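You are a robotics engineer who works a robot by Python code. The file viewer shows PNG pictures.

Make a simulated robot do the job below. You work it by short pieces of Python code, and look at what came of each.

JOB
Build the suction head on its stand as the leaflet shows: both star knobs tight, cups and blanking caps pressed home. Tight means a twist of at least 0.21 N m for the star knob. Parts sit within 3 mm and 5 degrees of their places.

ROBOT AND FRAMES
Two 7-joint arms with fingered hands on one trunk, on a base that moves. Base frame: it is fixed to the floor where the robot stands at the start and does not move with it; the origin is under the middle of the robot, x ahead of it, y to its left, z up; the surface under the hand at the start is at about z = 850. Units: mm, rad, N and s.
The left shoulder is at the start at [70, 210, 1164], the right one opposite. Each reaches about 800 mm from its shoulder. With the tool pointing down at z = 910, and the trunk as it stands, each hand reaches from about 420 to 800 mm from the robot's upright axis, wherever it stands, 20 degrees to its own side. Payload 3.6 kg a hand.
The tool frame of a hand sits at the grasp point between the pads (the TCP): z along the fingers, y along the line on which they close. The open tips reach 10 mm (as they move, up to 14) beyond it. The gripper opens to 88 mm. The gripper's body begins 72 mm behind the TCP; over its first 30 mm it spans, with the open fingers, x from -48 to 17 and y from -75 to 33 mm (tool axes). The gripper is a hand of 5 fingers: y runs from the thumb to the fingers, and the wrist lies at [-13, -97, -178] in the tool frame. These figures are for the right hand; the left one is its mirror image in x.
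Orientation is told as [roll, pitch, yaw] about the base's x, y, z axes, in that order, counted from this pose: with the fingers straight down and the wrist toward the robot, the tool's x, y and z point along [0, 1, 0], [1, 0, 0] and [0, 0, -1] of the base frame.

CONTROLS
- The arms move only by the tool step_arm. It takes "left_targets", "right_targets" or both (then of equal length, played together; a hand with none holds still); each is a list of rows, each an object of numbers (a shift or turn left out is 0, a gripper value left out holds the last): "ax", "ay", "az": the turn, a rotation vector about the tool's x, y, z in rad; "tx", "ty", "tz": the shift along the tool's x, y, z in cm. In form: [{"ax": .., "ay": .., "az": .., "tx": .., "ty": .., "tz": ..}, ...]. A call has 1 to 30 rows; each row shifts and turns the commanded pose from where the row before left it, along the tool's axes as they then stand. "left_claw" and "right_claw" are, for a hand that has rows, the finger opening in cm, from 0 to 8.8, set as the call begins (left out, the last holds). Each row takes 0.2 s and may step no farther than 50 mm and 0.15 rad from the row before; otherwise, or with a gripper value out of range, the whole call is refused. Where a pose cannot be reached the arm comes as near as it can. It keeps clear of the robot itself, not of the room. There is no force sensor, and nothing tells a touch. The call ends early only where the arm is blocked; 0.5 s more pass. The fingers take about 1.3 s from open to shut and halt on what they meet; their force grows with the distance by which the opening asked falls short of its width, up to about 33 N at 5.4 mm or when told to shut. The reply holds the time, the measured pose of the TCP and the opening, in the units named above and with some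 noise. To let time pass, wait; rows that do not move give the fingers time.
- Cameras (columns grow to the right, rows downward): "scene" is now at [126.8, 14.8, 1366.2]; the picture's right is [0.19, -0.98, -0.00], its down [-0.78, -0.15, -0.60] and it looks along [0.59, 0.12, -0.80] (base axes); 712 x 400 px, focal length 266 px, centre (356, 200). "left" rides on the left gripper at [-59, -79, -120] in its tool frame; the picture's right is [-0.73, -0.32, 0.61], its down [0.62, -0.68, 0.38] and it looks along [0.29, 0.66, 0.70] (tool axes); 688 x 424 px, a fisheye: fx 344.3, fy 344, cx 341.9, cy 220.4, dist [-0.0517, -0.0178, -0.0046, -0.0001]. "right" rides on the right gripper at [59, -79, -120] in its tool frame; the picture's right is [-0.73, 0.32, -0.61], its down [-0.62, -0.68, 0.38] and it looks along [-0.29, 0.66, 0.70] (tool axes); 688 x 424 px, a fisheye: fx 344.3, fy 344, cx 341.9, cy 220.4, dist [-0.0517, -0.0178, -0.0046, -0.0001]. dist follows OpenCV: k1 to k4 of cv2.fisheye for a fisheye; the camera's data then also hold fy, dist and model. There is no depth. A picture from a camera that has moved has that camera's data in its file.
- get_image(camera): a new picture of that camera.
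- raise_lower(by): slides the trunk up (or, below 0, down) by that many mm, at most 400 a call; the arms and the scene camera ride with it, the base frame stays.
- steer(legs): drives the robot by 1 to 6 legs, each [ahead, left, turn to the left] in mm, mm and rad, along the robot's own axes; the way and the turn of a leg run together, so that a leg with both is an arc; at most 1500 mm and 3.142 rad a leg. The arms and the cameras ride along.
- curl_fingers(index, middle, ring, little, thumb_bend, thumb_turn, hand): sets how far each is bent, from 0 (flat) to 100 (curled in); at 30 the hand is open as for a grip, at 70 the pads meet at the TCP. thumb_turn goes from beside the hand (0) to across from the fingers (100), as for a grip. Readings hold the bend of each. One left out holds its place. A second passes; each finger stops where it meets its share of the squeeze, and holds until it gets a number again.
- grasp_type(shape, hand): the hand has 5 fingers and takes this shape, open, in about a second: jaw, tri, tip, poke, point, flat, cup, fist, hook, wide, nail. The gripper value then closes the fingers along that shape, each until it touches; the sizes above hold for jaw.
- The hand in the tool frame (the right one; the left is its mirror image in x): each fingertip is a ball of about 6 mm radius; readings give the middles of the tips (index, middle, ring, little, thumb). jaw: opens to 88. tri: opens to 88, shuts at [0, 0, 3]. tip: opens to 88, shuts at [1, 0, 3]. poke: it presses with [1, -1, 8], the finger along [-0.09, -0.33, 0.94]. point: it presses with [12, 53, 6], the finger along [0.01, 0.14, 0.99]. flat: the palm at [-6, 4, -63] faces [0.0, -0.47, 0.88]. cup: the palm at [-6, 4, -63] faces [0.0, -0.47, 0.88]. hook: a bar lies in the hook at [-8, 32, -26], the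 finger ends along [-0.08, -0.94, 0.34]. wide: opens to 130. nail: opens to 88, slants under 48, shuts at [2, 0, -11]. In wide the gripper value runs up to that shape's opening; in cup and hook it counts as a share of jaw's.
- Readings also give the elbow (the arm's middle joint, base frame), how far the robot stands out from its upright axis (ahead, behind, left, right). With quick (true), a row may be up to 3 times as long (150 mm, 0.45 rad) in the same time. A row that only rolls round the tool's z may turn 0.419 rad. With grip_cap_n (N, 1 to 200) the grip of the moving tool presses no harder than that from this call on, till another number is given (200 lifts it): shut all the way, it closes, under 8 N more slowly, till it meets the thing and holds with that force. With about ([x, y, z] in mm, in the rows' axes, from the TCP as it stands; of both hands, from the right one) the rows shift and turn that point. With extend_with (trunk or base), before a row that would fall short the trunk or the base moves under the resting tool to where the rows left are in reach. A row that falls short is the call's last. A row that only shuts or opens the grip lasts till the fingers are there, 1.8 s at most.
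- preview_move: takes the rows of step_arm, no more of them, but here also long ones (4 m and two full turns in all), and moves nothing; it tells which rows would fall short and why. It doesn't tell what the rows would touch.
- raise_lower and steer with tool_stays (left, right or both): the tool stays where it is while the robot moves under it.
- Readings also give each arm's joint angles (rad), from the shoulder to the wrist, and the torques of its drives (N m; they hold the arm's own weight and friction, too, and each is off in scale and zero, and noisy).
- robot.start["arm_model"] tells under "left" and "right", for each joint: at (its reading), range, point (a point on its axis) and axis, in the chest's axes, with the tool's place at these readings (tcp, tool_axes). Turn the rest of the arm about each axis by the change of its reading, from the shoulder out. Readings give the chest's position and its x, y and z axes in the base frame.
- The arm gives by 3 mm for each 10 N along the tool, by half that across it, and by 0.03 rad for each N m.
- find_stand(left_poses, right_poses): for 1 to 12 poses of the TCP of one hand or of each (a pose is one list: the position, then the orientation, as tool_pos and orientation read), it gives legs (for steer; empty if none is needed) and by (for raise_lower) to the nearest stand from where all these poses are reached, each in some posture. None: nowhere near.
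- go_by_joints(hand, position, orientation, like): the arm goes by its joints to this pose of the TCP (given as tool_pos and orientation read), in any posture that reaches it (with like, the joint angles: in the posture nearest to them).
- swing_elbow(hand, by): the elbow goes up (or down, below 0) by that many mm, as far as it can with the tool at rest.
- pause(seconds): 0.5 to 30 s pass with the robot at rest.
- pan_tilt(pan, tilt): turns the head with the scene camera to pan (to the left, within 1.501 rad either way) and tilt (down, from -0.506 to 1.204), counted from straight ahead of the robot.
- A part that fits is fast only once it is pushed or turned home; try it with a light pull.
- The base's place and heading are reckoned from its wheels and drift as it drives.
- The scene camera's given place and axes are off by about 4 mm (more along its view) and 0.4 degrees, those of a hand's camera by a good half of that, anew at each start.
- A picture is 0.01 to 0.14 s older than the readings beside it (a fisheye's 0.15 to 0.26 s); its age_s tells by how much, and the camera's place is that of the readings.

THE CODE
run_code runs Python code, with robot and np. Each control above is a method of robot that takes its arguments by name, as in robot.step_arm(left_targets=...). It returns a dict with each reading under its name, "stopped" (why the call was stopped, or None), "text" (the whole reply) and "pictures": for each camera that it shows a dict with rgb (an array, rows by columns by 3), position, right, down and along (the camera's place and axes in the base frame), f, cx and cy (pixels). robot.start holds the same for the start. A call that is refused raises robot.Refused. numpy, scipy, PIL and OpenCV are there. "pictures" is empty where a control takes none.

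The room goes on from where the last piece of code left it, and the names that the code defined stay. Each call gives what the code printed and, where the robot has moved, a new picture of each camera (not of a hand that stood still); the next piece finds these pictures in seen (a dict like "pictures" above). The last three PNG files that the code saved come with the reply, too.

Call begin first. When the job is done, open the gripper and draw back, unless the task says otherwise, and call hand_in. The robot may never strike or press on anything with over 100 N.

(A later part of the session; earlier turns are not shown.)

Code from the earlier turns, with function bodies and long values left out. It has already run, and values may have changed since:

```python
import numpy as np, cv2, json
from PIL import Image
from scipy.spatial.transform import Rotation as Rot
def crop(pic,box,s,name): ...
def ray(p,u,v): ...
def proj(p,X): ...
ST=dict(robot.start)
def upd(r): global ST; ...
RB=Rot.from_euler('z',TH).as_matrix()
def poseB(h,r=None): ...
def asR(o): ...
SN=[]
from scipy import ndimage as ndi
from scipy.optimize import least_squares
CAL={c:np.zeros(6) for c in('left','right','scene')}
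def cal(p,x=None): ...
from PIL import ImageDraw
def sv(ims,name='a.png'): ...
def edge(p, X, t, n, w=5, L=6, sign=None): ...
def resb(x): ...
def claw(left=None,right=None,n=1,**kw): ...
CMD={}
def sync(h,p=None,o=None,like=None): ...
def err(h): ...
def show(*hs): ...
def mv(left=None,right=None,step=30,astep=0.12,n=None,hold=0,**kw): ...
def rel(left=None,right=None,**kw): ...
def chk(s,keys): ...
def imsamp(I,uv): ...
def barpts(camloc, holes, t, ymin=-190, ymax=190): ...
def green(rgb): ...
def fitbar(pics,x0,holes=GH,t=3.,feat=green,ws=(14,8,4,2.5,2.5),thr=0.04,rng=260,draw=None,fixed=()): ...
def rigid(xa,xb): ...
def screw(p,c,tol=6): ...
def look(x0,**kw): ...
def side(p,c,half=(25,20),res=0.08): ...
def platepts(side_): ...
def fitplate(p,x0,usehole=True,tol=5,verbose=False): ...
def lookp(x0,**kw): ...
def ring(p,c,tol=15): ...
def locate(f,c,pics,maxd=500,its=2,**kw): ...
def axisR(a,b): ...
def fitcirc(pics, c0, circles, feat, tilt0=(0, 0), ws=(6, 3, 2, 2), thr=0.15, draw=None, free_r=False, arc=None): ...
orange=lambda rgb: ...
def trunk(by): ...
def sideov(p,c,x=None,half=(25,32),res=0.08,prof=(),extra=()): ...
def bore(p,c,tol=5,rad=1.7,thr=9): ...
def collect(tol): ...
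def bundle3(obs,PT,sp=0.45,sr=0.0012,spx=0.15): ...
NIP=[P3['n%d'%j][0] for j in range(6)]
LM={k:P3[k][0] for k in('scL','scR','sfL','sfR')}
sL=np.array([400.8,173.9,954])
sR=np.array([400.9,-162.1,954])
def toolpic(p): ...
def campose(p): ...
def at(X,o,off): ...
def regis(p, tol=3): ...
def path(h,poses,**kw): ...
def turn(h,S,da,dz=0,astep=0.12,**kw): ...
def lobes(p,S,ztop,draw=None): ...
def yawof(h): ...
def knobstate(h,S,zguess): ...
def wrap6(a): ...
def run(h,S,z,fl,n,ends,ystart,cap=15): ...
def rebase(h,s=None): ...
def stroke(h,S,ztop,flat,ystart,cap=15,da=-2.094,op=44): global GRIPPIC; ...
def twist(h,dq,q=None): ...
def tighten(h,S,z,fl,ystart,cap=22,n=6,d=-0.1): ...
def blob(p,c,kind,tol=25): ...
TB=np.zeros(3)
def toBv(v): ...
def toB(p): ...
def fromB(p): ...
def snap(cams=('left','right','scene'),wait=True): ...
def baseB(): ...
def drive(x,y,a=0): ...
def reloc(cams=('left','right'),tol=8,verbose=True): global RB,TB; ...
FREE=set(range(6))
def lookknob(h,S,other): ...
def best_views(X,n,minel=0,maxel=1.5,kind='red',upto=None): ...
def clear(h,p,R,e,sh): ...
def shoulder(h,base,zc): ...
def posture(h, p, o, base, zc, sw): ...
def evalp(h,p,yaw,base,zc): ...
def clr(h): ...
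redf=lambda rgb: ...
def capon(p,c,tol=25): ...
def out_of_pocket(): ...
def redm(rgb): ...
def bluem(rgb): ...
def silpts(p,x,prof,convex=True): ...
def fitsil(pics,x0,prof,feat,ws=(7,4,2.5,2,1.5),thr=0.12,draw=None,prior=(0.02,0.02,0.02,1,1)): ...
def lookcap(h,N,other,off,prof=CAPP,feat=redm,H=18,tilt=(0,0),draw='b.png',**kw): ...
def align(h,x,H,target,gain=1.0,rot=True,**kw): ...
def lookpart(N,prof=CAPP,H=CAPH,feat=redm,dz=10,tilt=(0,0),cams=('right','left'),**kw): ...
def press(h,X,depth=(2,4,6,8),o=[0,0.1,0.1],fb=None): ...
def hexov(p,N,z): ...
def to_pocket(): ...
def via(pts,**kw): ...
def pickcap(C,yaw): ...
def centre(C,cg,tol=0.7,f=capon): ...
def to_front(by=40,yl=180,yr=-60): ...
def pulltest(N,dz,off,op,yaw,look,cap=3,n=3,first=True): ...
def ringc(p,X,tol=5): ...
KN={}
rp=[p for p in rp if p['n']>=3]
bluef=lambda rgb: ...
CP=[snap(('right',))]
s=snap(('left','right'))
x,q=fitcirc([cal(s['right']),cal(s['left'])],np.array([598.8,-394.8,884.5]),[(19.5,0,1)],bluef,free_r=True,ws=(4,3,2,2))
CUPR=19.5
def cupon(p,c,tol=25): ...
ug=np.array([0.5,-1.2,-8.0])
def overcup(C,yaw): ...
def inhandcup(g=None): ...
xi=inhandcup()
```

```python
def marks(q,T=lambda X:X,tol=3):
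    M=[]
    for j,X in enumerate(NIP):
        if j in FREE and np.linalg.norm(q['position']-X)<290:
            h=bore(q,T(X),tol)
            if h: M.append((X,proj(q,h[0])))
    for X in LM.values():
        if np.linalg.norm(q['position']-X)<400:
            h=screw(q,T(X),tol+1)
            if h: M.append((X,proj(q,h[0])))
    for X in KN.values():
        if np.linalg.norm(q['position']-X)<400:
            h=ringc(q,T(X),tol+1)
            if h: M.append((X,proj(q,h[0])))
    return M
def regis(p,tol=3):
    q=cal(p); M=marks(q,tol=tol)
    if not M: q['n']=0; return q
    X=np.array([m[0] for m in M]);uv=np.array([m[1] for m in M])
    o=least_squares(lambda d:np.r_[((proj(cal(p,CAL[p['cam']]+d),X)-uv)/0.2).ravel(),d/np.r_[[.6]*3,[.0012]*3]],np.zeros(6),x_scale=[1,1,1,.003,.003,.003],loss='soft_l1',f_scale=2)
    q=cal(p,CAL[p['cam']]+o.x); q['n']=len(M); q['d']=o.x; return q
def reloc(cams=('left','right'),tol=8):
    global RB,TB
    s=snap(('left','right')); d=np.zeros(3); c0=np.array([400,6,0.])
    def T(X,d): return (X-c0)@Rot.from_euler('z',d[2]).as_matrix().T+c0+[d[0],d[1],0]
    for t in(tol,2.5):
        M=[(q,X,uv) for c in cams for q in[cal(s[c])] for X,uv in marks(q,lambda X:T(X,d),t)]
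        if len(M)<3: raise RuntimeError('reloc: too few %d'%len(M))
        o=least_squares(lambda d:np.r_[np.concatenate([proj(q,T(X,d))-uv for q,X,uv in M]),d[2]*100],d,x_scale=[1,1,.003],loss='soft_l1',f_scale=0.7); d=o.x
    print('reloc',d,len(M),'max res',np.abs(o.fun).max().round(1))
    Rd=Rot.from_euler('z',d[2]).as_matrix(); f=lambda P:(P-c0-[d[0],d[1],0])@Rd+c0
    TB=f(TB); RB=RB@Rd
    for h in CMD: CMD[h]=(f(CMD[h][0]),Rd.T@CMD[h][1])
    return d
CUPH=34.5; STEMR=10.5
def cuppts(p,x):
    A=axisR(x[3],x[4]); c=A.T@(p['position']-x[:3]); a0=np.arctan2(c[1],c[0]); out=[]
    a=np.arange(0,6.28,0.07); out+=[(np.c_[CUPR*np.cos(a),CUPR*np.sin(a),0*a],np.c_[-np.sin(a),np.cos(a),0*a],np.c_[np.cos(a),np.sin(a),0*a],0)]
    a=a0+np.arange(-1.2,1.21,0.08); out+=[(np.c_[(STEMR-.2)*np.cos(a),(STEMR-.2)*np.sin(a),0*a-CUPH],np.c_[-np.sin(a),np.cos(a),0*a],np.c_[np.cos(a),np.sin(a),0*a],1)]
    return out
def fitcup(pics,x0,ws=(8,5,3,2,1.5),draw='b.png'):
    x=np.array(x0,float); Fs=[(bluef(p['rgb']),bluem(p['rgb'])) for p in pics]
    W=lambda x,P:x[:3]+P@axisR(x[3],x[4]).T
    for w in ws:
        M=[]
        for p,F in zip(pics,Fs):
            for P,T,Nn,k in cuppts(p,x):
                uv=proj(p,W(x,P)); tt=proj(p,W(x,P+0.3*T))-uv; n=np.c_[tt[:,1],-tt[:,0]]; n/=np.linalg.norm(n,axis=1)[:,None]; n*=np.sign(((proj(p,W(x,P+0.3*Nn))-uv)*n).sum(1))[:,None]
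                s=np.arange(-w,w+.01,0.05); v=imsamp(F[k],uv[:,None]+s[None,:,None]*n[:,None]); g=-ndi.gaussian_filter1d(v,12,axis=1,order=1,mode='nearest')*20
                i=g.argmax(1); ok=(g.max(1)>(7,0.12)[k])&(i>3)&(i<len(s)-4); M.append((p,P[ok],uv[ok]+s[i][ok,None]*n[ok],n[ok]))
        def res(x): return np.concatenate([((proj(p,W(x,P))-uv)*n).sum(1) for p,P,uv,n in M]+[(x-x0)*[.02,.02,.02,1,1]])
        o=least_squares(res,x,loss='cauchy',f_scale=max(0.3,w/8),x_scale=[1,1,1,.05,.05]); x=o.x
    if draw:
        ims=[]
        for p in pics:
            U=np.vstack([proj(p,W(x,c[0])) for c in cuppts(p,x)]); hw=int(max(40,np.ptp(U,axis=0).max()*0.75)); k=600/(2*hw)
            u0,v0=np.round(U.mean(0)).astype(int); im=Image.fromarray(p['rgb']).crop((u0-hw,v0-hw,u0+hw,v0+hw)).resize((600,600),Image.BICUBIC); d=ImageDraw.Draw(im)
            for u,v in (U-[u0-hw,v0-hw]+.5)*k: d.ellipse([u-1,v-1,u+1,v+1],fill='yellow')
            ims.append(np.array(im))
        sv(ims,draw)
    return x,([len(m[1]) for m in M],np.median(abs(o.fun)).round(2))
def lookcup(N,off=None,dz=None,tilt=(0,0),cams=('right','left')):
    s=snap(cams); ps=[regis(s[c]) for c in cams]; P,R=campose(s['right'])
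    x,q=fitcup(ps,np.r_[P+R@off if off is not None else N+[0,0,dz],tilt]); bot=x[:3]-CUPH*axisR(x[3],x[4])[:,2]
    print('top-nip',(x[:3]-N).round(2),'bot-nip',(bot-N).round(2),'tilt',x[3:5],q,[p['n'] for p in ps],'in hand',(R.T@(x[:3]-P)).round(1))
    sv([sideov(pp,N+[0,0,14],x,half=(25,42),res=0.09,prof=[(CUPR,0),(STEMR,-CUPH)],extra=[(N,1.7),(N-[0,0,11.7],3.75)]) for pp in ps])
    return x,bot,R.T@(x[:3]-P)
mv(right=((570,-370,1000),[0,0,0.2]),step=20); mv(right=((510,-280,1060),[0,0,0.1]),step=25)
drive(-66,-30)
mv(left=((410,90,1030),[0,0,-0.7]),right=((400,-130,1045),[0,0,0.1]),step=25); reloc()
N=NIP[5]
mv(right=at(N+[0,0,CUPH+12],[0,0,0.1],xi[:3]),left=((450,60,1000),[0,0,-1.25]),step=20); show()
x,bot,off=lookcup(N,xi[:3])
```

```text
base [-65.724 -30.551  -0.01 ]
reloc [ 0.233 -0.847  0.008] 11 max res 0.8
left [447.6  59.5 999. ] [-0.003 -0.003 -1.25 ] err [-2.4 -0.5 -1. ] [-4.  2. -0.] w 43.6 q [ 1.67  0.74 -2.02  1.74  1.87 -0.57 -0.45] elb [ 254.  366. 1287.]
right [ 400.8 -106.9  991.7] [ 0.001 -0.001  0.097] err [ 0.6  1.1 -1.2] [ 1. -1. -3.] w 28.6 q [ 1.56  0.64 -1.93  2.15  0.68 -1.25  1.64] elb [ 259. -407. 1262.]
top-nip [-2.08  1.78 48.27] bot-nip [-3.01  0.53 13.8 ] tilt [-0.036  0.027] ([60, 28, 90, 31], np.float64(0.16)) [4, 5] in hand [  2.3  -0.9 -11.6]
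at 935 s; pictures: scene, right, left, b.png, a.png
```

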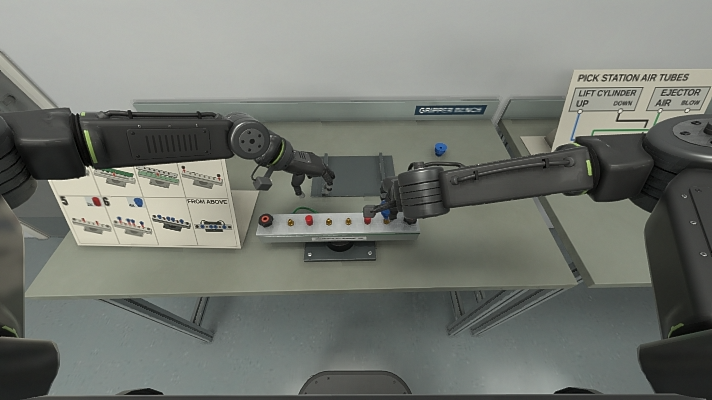

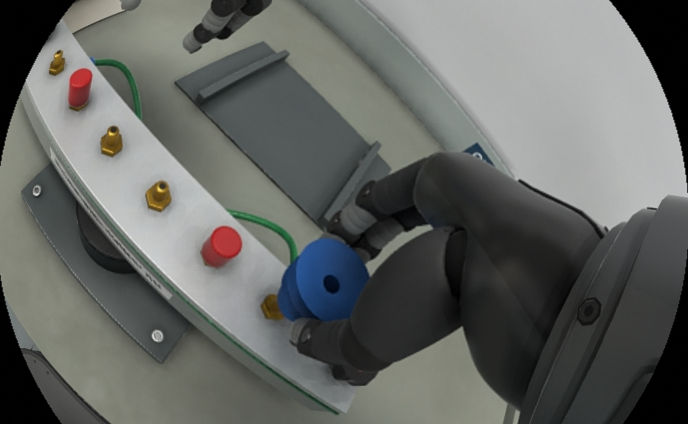

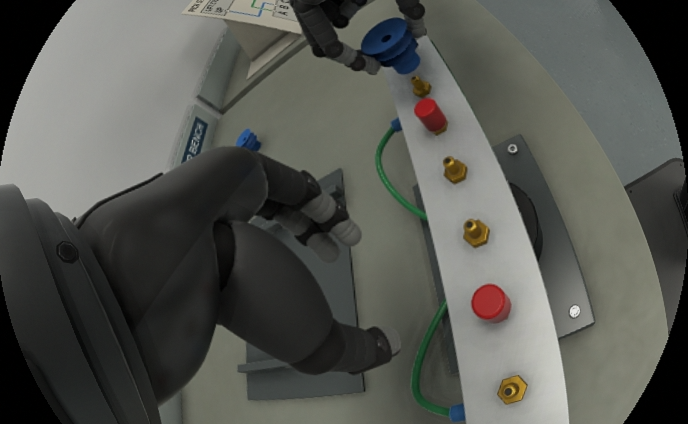

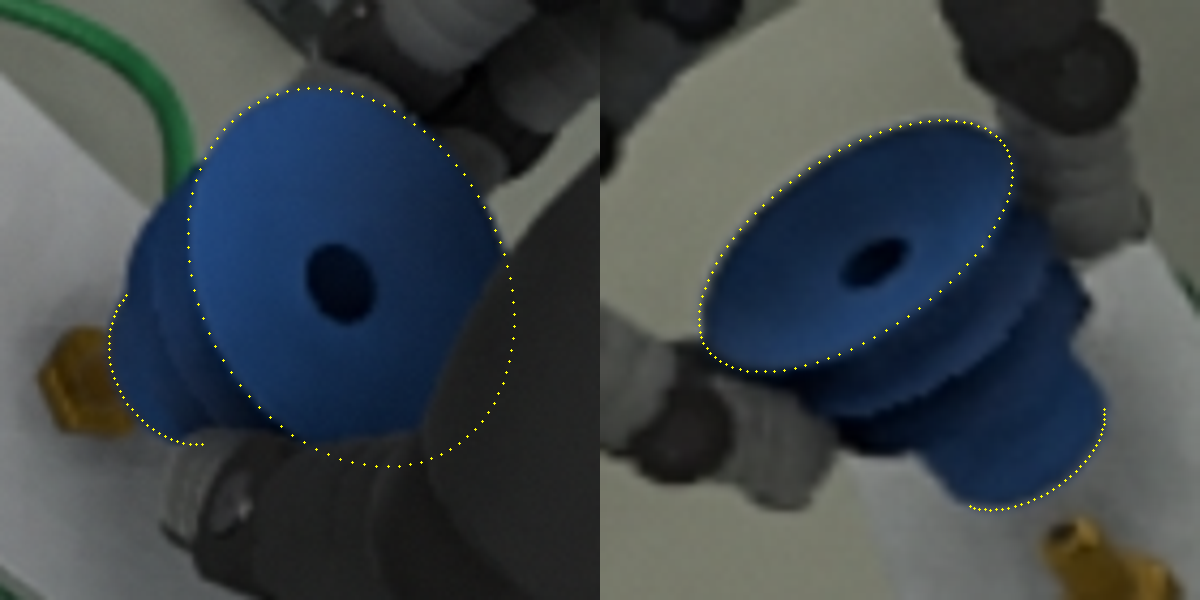

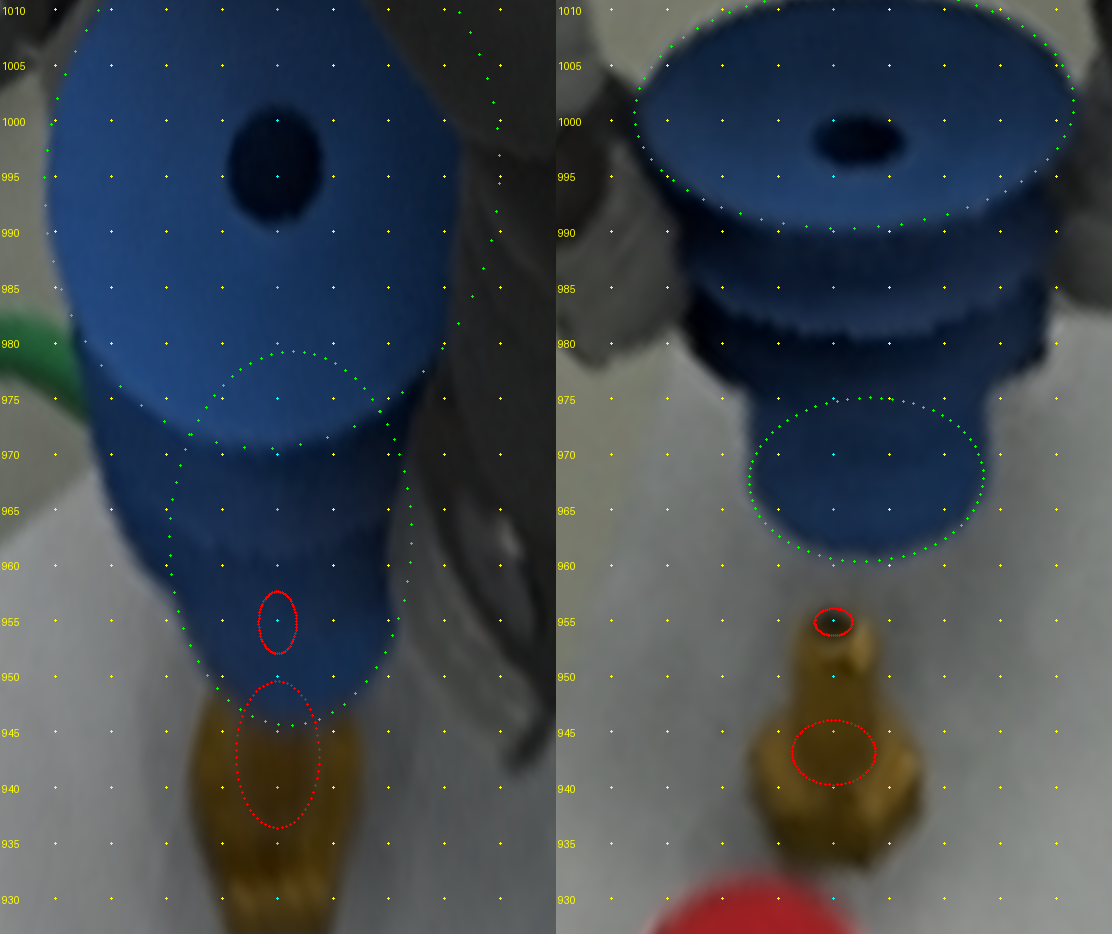

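```python
def seatcup(N,x,bot,off,cams=('right','left')):
    align('right',x,CUPH,N+[0,0,5],gain=0.8); x,bot,off=lookcup(N,off,cams=cams)
    for i in range(3):
        if np.hypot(*(bot-N)[:2])<0.6 and (bot-N)[2]<6: break
        align('right',x,CUPH,N+[0,0,2.5],rot=False); x,bot,off=lookcup(N,off,cams=cams)
    if np.hypot(*(bot-N)[:2])>1.2: raise RuntimeError('not aligned')
    rel(right=(0,0,-(bot-N)[2]-5),step=2); x,bot,off=lookcup(N,off,cams=cams); print(err('right')[0].round(1),ST['right_width'])
    if (bot-N)[2]>-2.5: raise RuntimeError('did not go on')
    d=N-x[:3]; rel(right=(d[0]*0.6,d[1]*0.6,-4),step=1.5); x,bot,off=lookcup(N,off,cams=cams); print(err('right')[0].round(1),ST['right_width'])
    return x,bot,off
x,bot,off=seatcup(N,x,bot,off)
```

```text
top-nip [ 0.86 -0.71 39.23] bot-nip [ 0.39 -1.11  4.74] tilt [-0.011  0.013] ([60, 27, 90, 31], np.float64(0.22)) [4, 5] in hand [ 3.6  1.1 -9.5]
top-nip [ 0.93 -0.16 36.46] bot-nip [0.25 0.91 1.98] tilt [0.031 0.02 ] ([60, 30, 90, 31], np.float64(0.2)) [4, 5] in hand [  1.5   0.4 -10.8]
top-nip [ 0.55 -1.73 38.11] bot-nip [ 0.52 -0.55  3.63] tilt [0.034 0.001] ([59, 30, 90, 31], np.float64(0.18)) [4, 5] in hand [  2.3   0.1 -10.2]
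top-nip [-0.42 -0.58 36.39] bot-nip [-0.5   0.43  1.91] tilt [0.029 0.002] ([59, 30, 90, 31], np.float64(0.22)) [4, 5] in hand [  1.3   0.2 -11.1]
top-nip [ 0.41  0.52 28.78] bot-nip [ 0.06  0.54 -5.72] tilt [0.   0.01] ([58, 28, 90, 31], np.float64(0.21)) [4, 5] in hand [  1.8  -0.7 -10. ]
[-0.3 -0.9 -2. ] 24.7
top-nip [-0.72  1.7  24.84] bot-nip [-0.41 -0.06 -9.61] tilt [-0.051 -0.009] ([56, 25, 90, 31], np.float64(0.23)) [4, 5] in hand [  3.4  -1.  -10.5]
[ 0.4  0.6 -0.6] 23.7
at 945 s; pictures: scene, right, b.png, a.png
```

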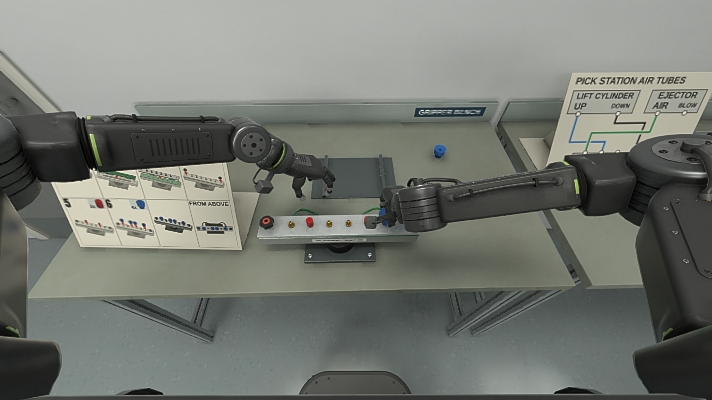

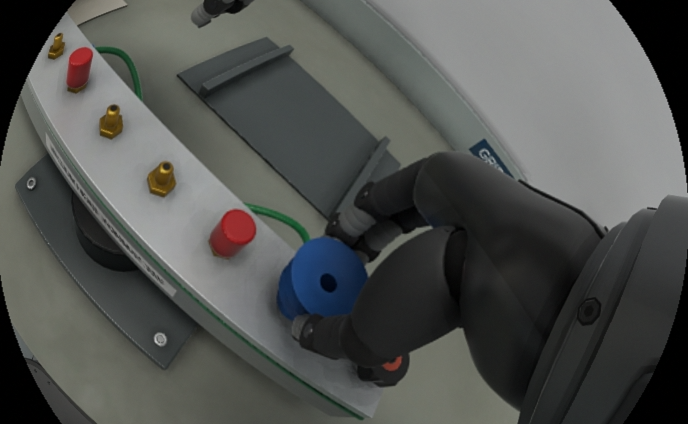

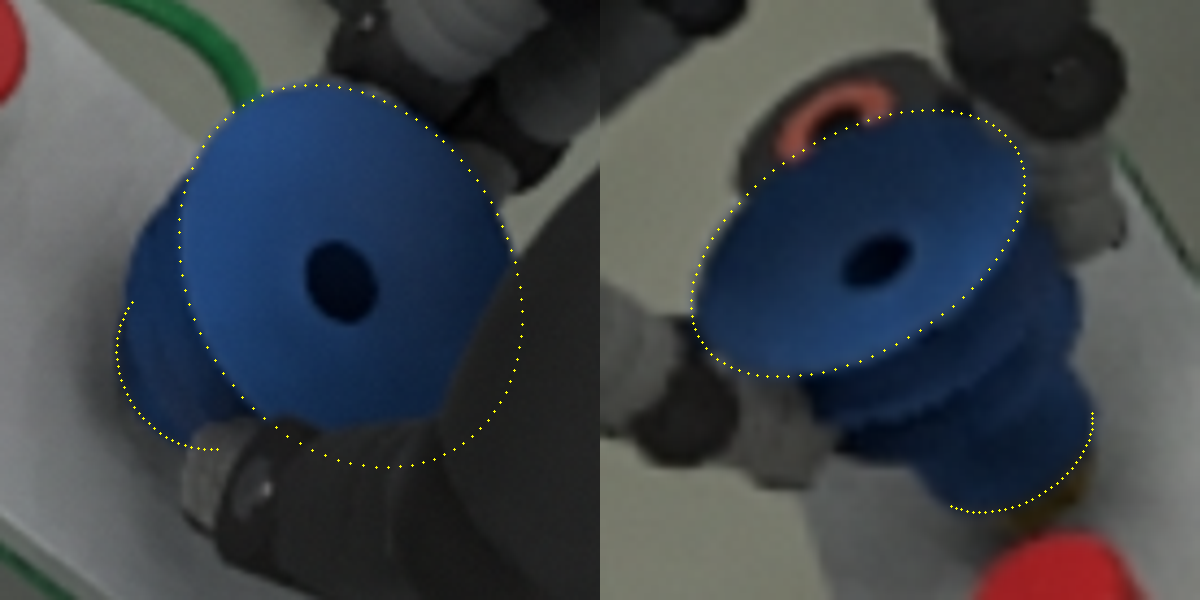

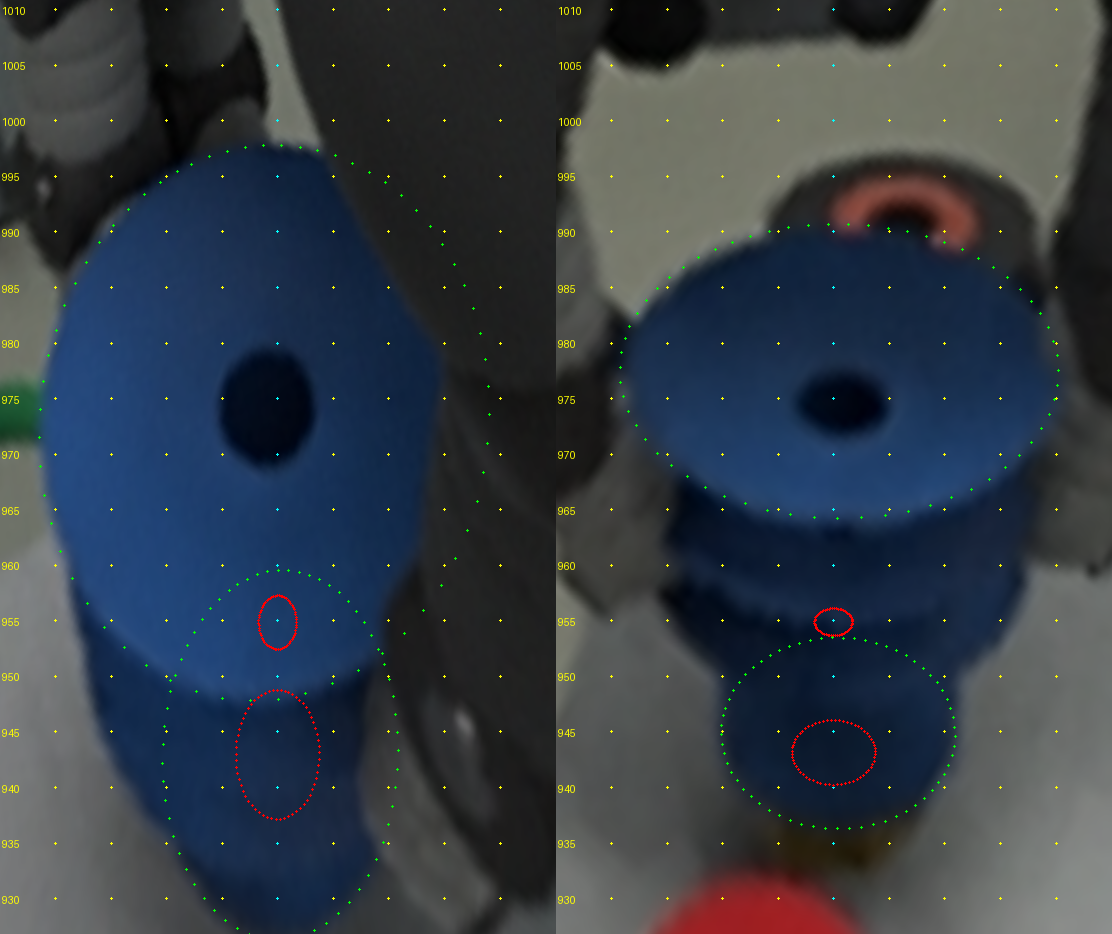

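```python
def press2(X,o,Fmax=19,dmax=14):
    h='right'; R=asR(o); tip=np.array(ST[h+'_fingertips'][0])
    mv(**{h:(np.array(X)+[0,0,6+8]-R@tip,R)},step=10); rebase(h); tip=np.array([2.5,-3.5,0.5])*0.5+0.5*np.array(ST[h+'_fingertips'][0])
    mv(**{h:(np.array(X)+[0,0,6+2]-R@tip,R)},step=3); t0=np.array(ST[h+'_joint torques']); e0=err(h)[0][2]
    for d in range(2,dmax+1,2):
        mv(**{h:(np.array(X)+[0,0,6-d]-R@tip,R)},step=1.5,hold=1); P,Rm=poseB(h); F=twist(h,np.array(ST[h+'_joint torques'])-t0)[0][:3]
        print(' d',d,'err',err(h)[0].round(1),'tip-X',(P+Rm@ST[h+'_fingertips'][0]-X-[0,0,6]).round(1),'F',F.round(0))
        if -F[2]>=Fmax or err(h)[0][2]-e0>8.5: break
    upd(robot.pause(seconds=0.5))
    mv(**{h:(np.array(X)+[0,0,6+30]-R@tip,R)},step=8)
def finishcup(j,yaw,cams=('right','left')):
    N=NIP[j]; FREE.discard(j)
    claw(right=54); rel(right=(0,0,36),step=8); x,bot,_=lookcup(N,dz=23,cams=cams)
    rebase('right'); mv(right=(N+[0,0,70],[0,0.1,yaw]),step=12)
    upd(robot.grasp_type(shape='poke',hand='right'))
    press2(np.r_[N[:2],x[2]],[0,0.1,yaw]); return lookcup(N,dz=23,cams=cams)
rel(right=(0.3,-1,0)); finishcup(5,0.1)
```

```text
top-nip [-0.01 -0.27 23.42] bot-nip [ -0.16  -0.22 -11.08] tilt [0.001 0.005] ([90, 26, 90, 31], np.float64(0.1)) [5, 5] in hand [ 0.6 -0.2 28.4]
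 d 2 err [0.2 0.7 4. ] tip-X [ 2.  -0.2  1.3] F [-2. -0. -4.]
 d 4 err [0.4 0.  5. ] tip-X [ 1.9 -0.6  0.2] F [-1. -1. -7.]
 d 6 err [1.  0.1 6.8] tip-X [ 1.  -0.3  0.3] F [ -1.   2. -16.]
 d 8 err [0.8 0.1 8.9] tip-X [ 0.8 -0.3  0.4] F [ -0.   3. -20.]
top-nip [-0.12  0.09 23.61] bot-nip [ -0.36   0.26 -10.89] tilt [0.005 0.007] ([86, 19, 90, 31], np.float64(0.15)) [5, 5] in hand [ 3.2  1.  37.5]
at 962 s; pictures: scene, right, b.png, a.png
```

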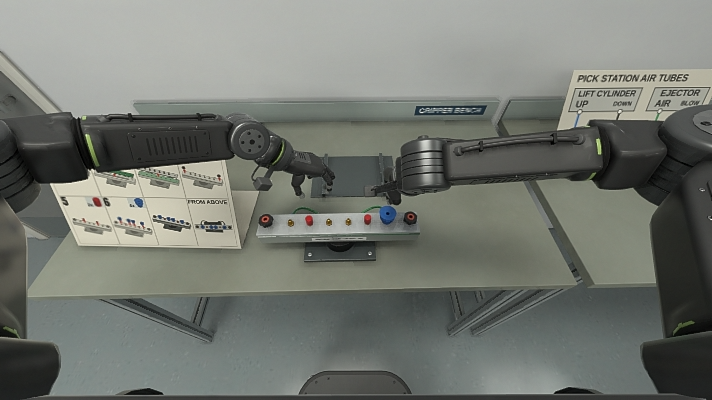

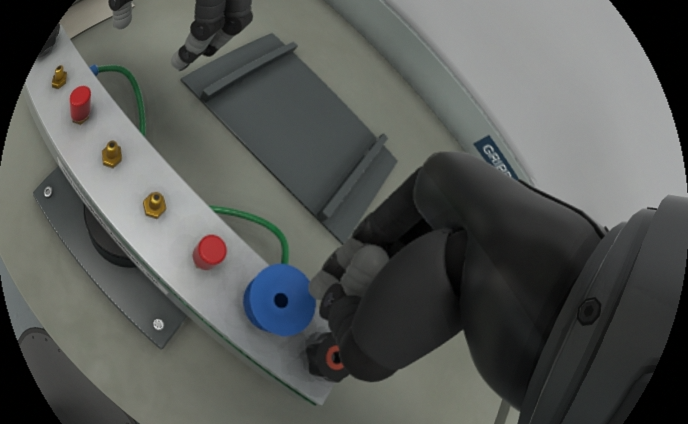

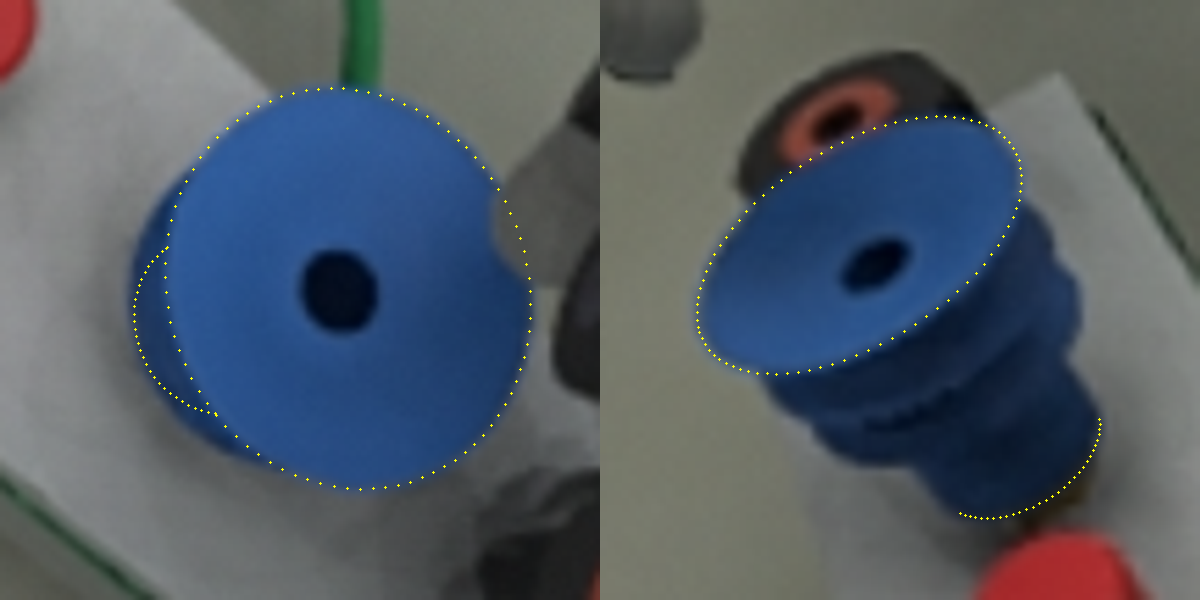

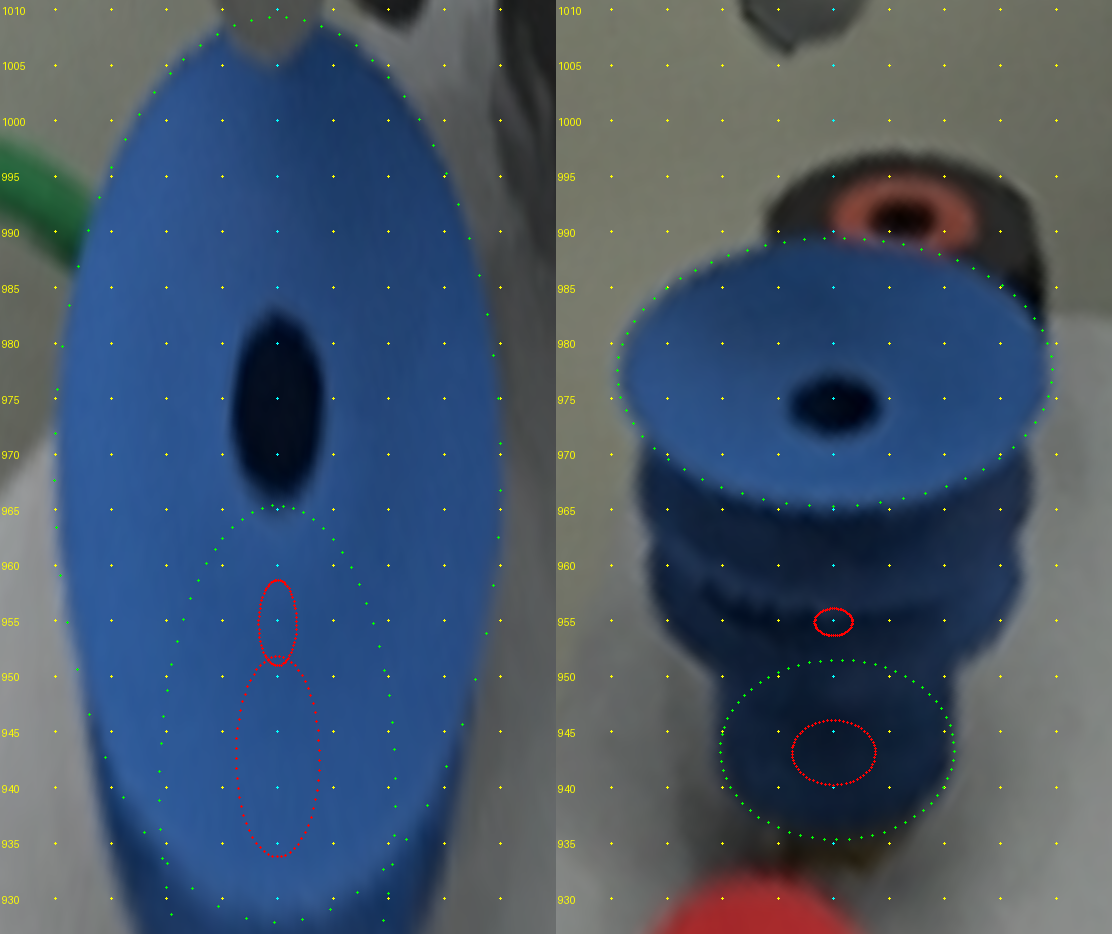

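```python
def pullcup(j,yaw,cams=('right','left')):
    N=NIP[j]
    rel(right=(0,0,15)); upd(robot.grasp_type(shape='tri',hand='right')); claw(right=54); rebase('right'); T=N+[0,0,23.5]; off=np.array([0,0.5,-9.])
    mv(right=at(T+[0,0,26],[0,0,yaw],off),step=10); rebase('right')
    mv(right=at(T,[0,0,yaw],off),step=5); claw(right=0,grip_cap_n=3); upd(robot.pause(seconds=1)); print(ST['right_width'],np.array(ST['right_fingertips'])[[0,1,4]].ravel()); t0=np.array(ST['right_joint torques'])
    lookcup(N,dz=23.5,cams=cams); z0=campose(SN[-1]['right'])[0][2]
    for i in range(2):
        rel(right=(0,0,1.7)); lookcup(N,dz=23.5,cams=cams); print('  hand rose',(campose(SN[-1]['right'])[0][2]-z0).round(1),'F',twist('right',np.array(ST['right_joint torques'])-t0)[0][:3].round(1),ST['right_width'])
    claw(right=54); rel(right=(0,0,40),step=10); rebase('right'); return lookcup(N,dz=23.5,cams=cams)
pullcup(5,0.1)
```

```text
29.2 [  7.7  20.1   4.   -7.7  19.8   3.5   0.5 -22.    2.5]
top-nip [ 0.06  0.16 23.62] bot-nip [ -0.14   0.24 -10.87] tilt [0.002 0.006] ([59, 31, 90, 31], np.float64(0.15)) [4, 5] in hand [  0.4  -0.1 -10.2]
top-nip [ 0.07 -0.03 23.54] bot-nip [ -0.07   0.06 -10.96] tilt [0.003 0.004] ([59, 31, 90, 31], np.float64(0.15)) [4, 5] in hand [ 1.4  1.6 -8.5]
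  hand rose 1.6 F [-0.6  0.7  4.4] 29.1
top-nip [ 0.14  0.15 23.61] bot-nip [ -0.01   0.21 -10.89] tilt [0.002 0.005] ([55, 31, 90, 31], np.float64(0.14)) [4, 5] in hand [ 0.6 -1.3 -7. ]
  hand rose 3.2 F [2.3 0.7 4.4] 29.1
top-nip [ 0.06  0.11 23.58] bot-nip [ -0.12   0.23 -10.92] tilt [0.004 0.005] ([90, 25, 90, 31], np.float64(0.11)) [5, 5] in hand [ 0.4 -1.2 34.7]
at 978 s; pictures: scene, right, b.png, a.png
```

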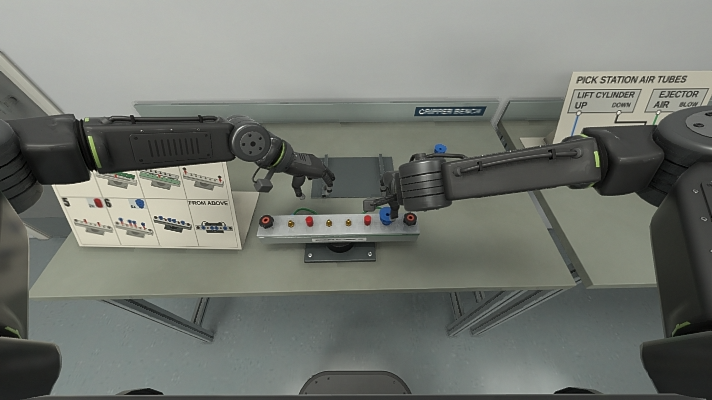

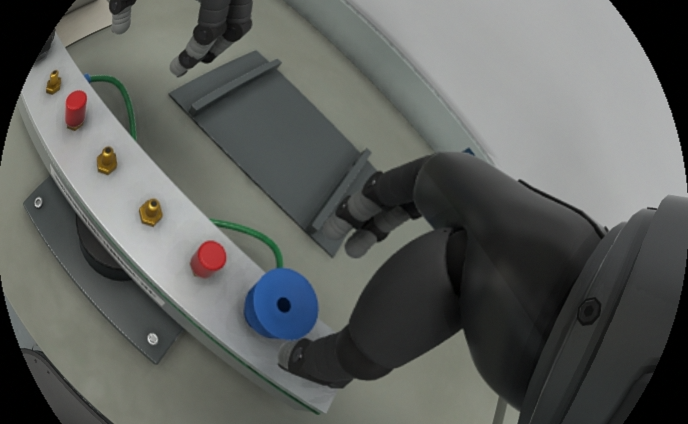

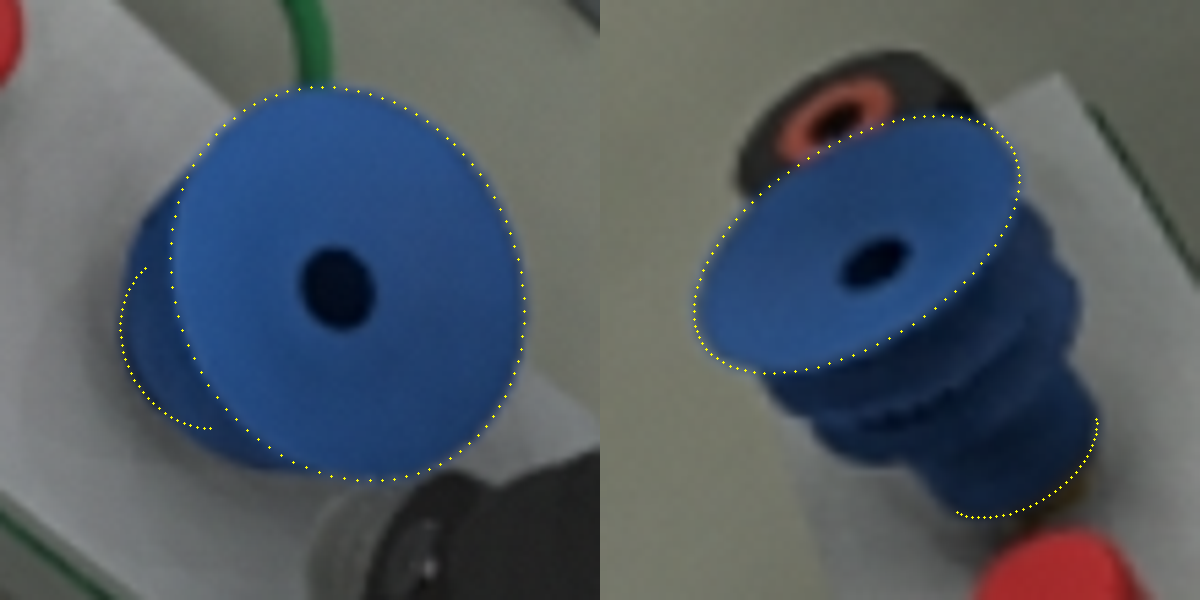

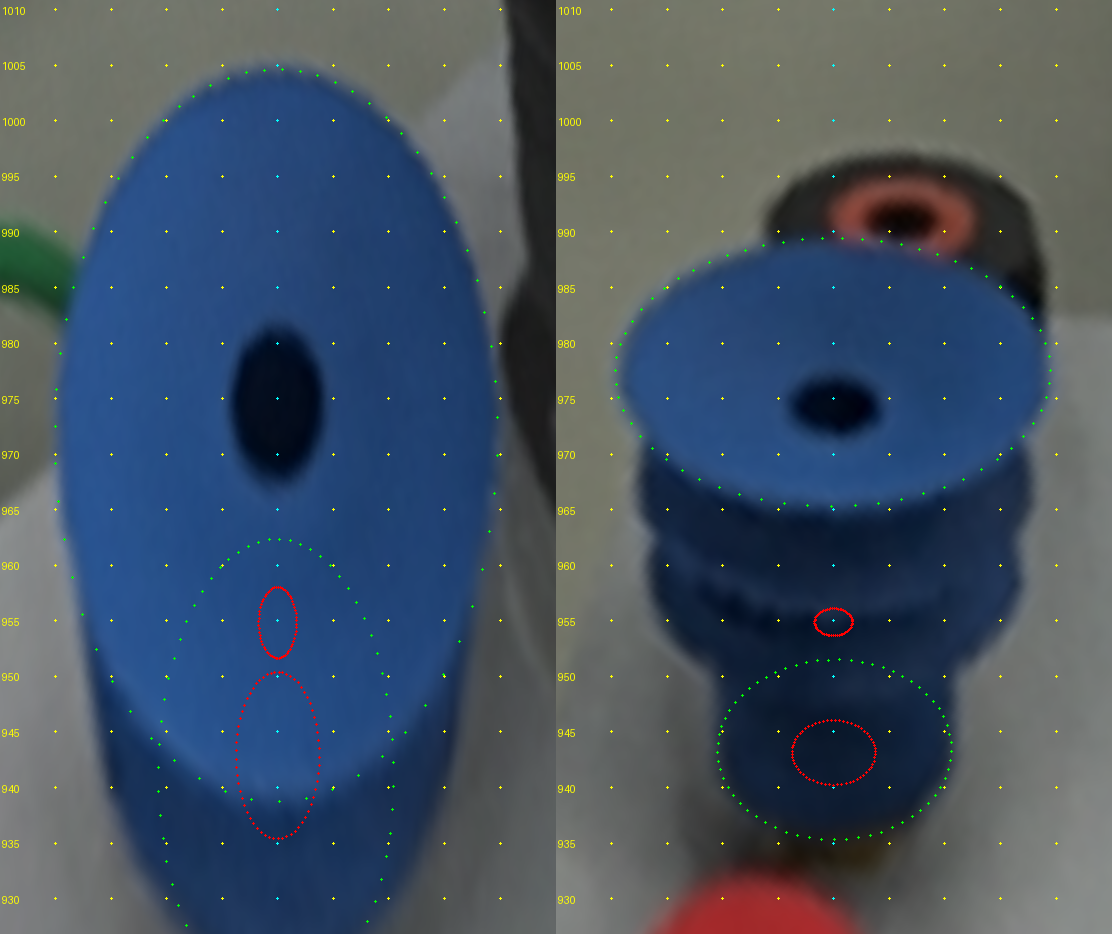

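```python
mv(left=((380,100,1080),[0,0,-0.3]),right=((400,-150,1080),[0,0,0.1]),step=25)
drive(60,-110)
mv(right=((690,-320,1000),[0,0,0.15]),step=25); mv(right=((715,-320,945),[0,0,0.15]),step=20); show('right')
ug=np.array([-0.2,-0.3,-8.5])
C=overcup(np.array([719,-320,885.]),0.15)
claw(right=28,grip_cap_n=5,n=7); inhandcup()
rel(right=(0,0,20),step=7); xi=inhandcup()
```

```text
base [  64.293 -115.762   -0.02 ]
right [ 713.9 -321.6  942.6] [0.002 0.    0.152] err [-1.1 -1.6 -2.4] [2. 0. 2.] w 55.7 q [ 1.46  0.64 -1.89  1.31  1.08 -0.65  0.84] elb [ 388. -489. 1235.]
[ 722.872 -323.028  885.      -0.003   -0.029    0.002] (53, np.float64(0.05))
(np.float64(496.0), np.float64(115.0))
[ 722.703 -321.7    885.      -0.007   -0.028   -0.001] (49, np.float64(0.06))
(np.float64(502.0), np.float64(116.0))
[ 723.704 -322.769  885.       0.004   -0.081   -0.017] (38, np.float64(0.1)) [ 0.038  1.083 -6.837]
[ 722.849 -324.01   885.       0.003   -0.006    0.002] (37, np.float64(0.06)) [-0.408  0.123 -8.903]
in hand [-1.444  0.388 -6.741 -0.037 -0.031  0.   ] (36, np.float64(0.06)) 27.6 [  6.6  19.5   4.   -7.1  19.3   3.    0.4 -24.1   3.6]
in hand [-1.962  1.316 -4.971 -0.06  -0.05  -0.   ] (35, np.float64(0.1)) 27.6 [  6.6  19.5   4.   -7.1  19.3   3.    0.4 -24.1   3.6]
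at 997 s; pictures: scene, right, left, a.png
```

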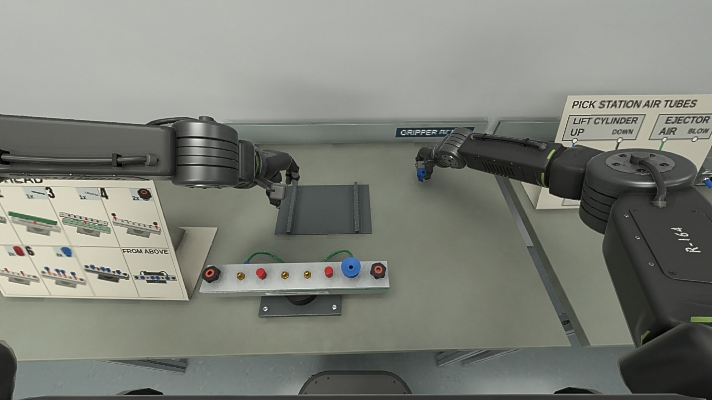

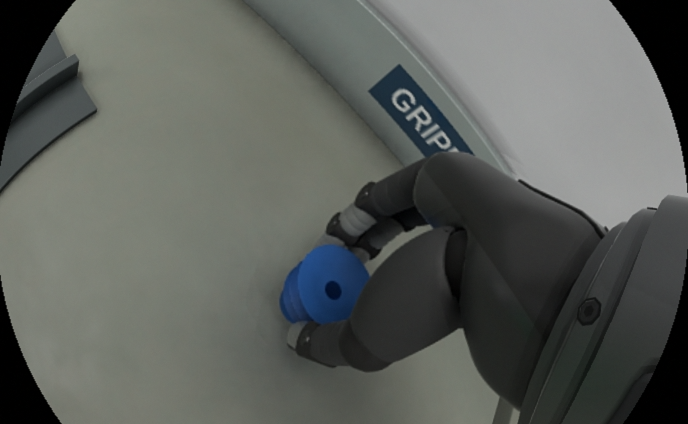

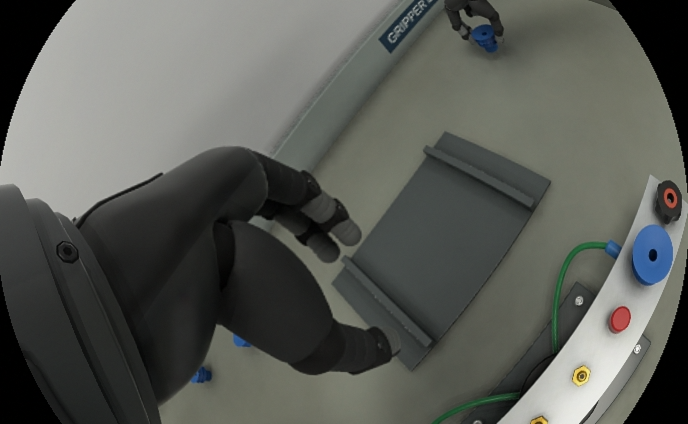

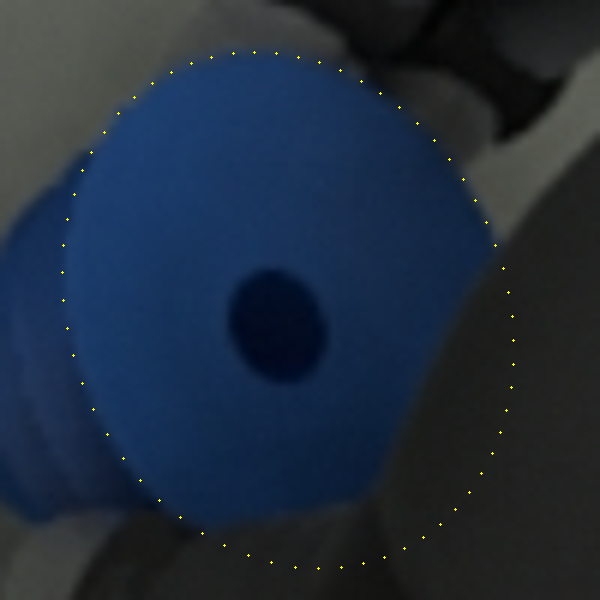

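```python
print(NIP,FREE,xi,CUPH)
show()
```

```text
[array([400.35 , 118.852, 955.129]), array([400.518,  73.986, 955.028]), array([400.721,  29.063, 955.124]), array([400.922, -17.048, 955.033]), array([401.079, -62.098, 955.065]), array([ 401.267, -107.132,  954.878])] {0, 2, 3} [-1.962  1.316 -4.971 -0.06  -0.05  -0.   ] 34.5
left [ 509.5   12.9 1076.9] [-0.001 -0.004 -0.299] err [-0.4  0.7 -1.7] [ 1. -0. -1.] w 43.6 q [ 1.92  0.95 -2.01  2.36  0.95 -1.08  1.33] elb [ 336.  325. 1327.]
right [ 724.3 -322.6  895.4] [0.002 0.006 0.149] err [-0.  -1.6  0.6] [ 1.  6. -1.] w 27.6 q [ 1.37  0.56 -1.9   1.14  1.1  -0.56  0.78] elb [ 395. -468. 1208.]
at 997 s; pictures: none, as the robot has not moved
```

```python
mv(right=((700,-330,960),[0,0,0.15]),step=20)
mv(right=((570,-370,1000),[0,0,0.2]),step=25); mv(right=((510,-280,1060),[0,0,0.1]),step=25)
drive(-66,30)
mv(left=((420,150,1035),[0,0,-0.7]),right=((400,-85,1045),[0,0,0.1]),step=25); print(clr('left'))
reloc(); xi=inhandcup(xi[:3]); show()
```

```text
base [-71.639  38.054   0.006]
(np.float64(82.0), np.float64(444.0))
reloc [-0.294  2.708  0.001] 12 max res 1.5
in hand [-1.428  0.391 -6.352 -0.048 -0.038  0.   ] (42, np.float64(0.12)) 27.6 [  6.6  19.5   4.   -7.1  19.3   3.    0.4 -24.1   3.6]
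left [ 420.1  145.4 1034.4] [-0.002 -0.004 -0.698] err [-0.4 -1.9 -0.6] [-4. -2.  3.] w 43.6 q [ 1.82  0.85 -2.07  2.05  1.12 -0.68  0.74] elb [ 218.  457. 1314.]
right [ 401.2  -86.6 1044.7] [-0.004 -0.004  0.105] err [ 1.   1.1 -0.3] [-4. -4.  6.] w 27.6 q [ 1.62  0.84 -1.8   2.24  0.81 -1.27  1.46] elb [ 225. -385. 1276.]
at 1007 s; pictures: scene, right, left, a.png
```

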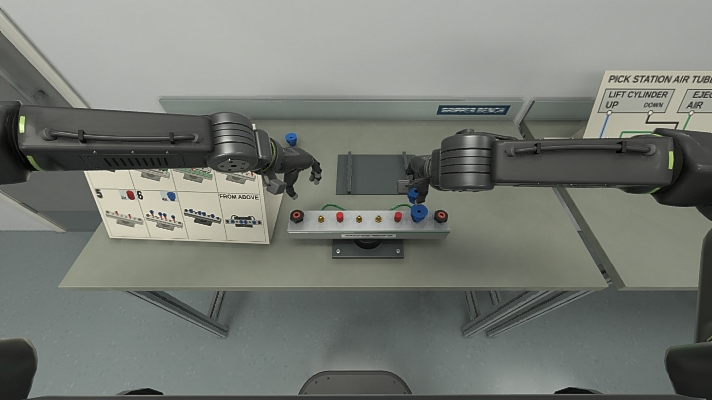

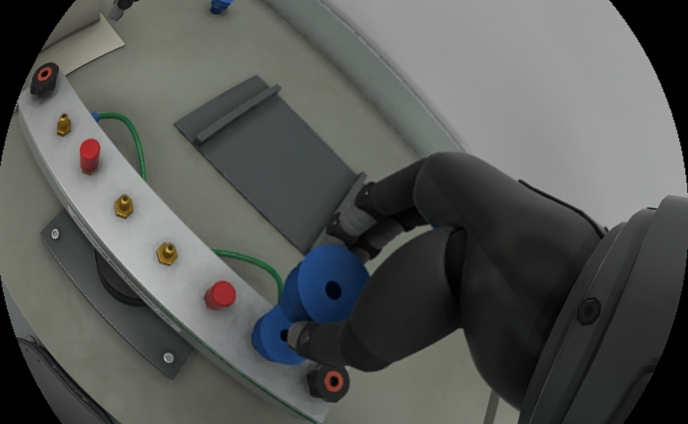

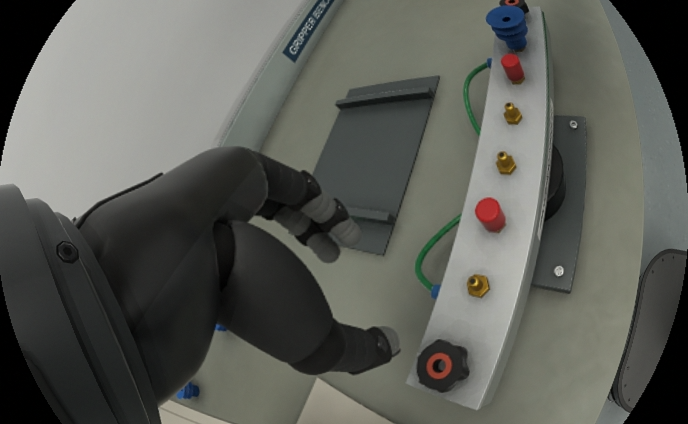

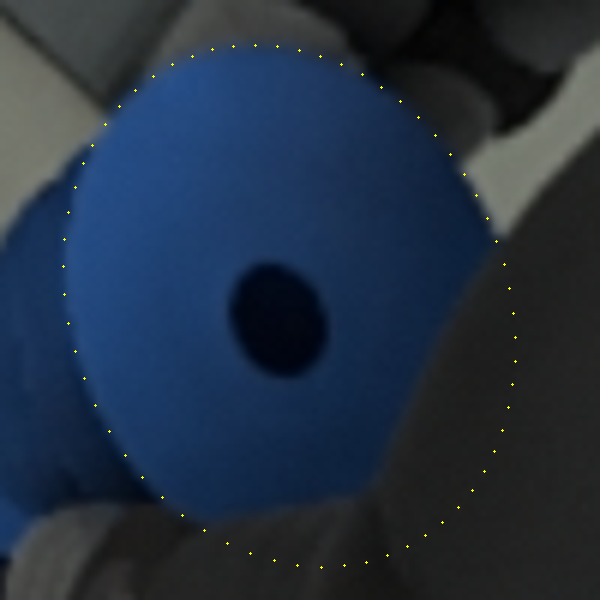

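```python
N=NIP[3]
mv(right=at(N+[0,0,CUPH+40],[0,0,0.1],xi[:3]),left=((455,145,1010),[0,0,-1.25]),step=15)
mv(right=at(N+[0,0,CUPH+12],[0,0,0.1],xi[:3]),left=((455,145,1005),[0,0,-1.25]),step=10); print(clr('left'))
x,bot,off=lookcup(N,xi[:3])
```

```text
(np.float64(48.0), np.float64(403.0))
top-nip [-2.18  1.22 51.32] bot-nip [-1.67  0.11 16.84] tilt [-0.032 -0.015] ([55, 27, 68, 31], np.float64(0.16)) [5, 5] in hand [-0.1 -0.3 -9. ]
at 1011 s; pictures: scene, right, left, b.png, a.png
```

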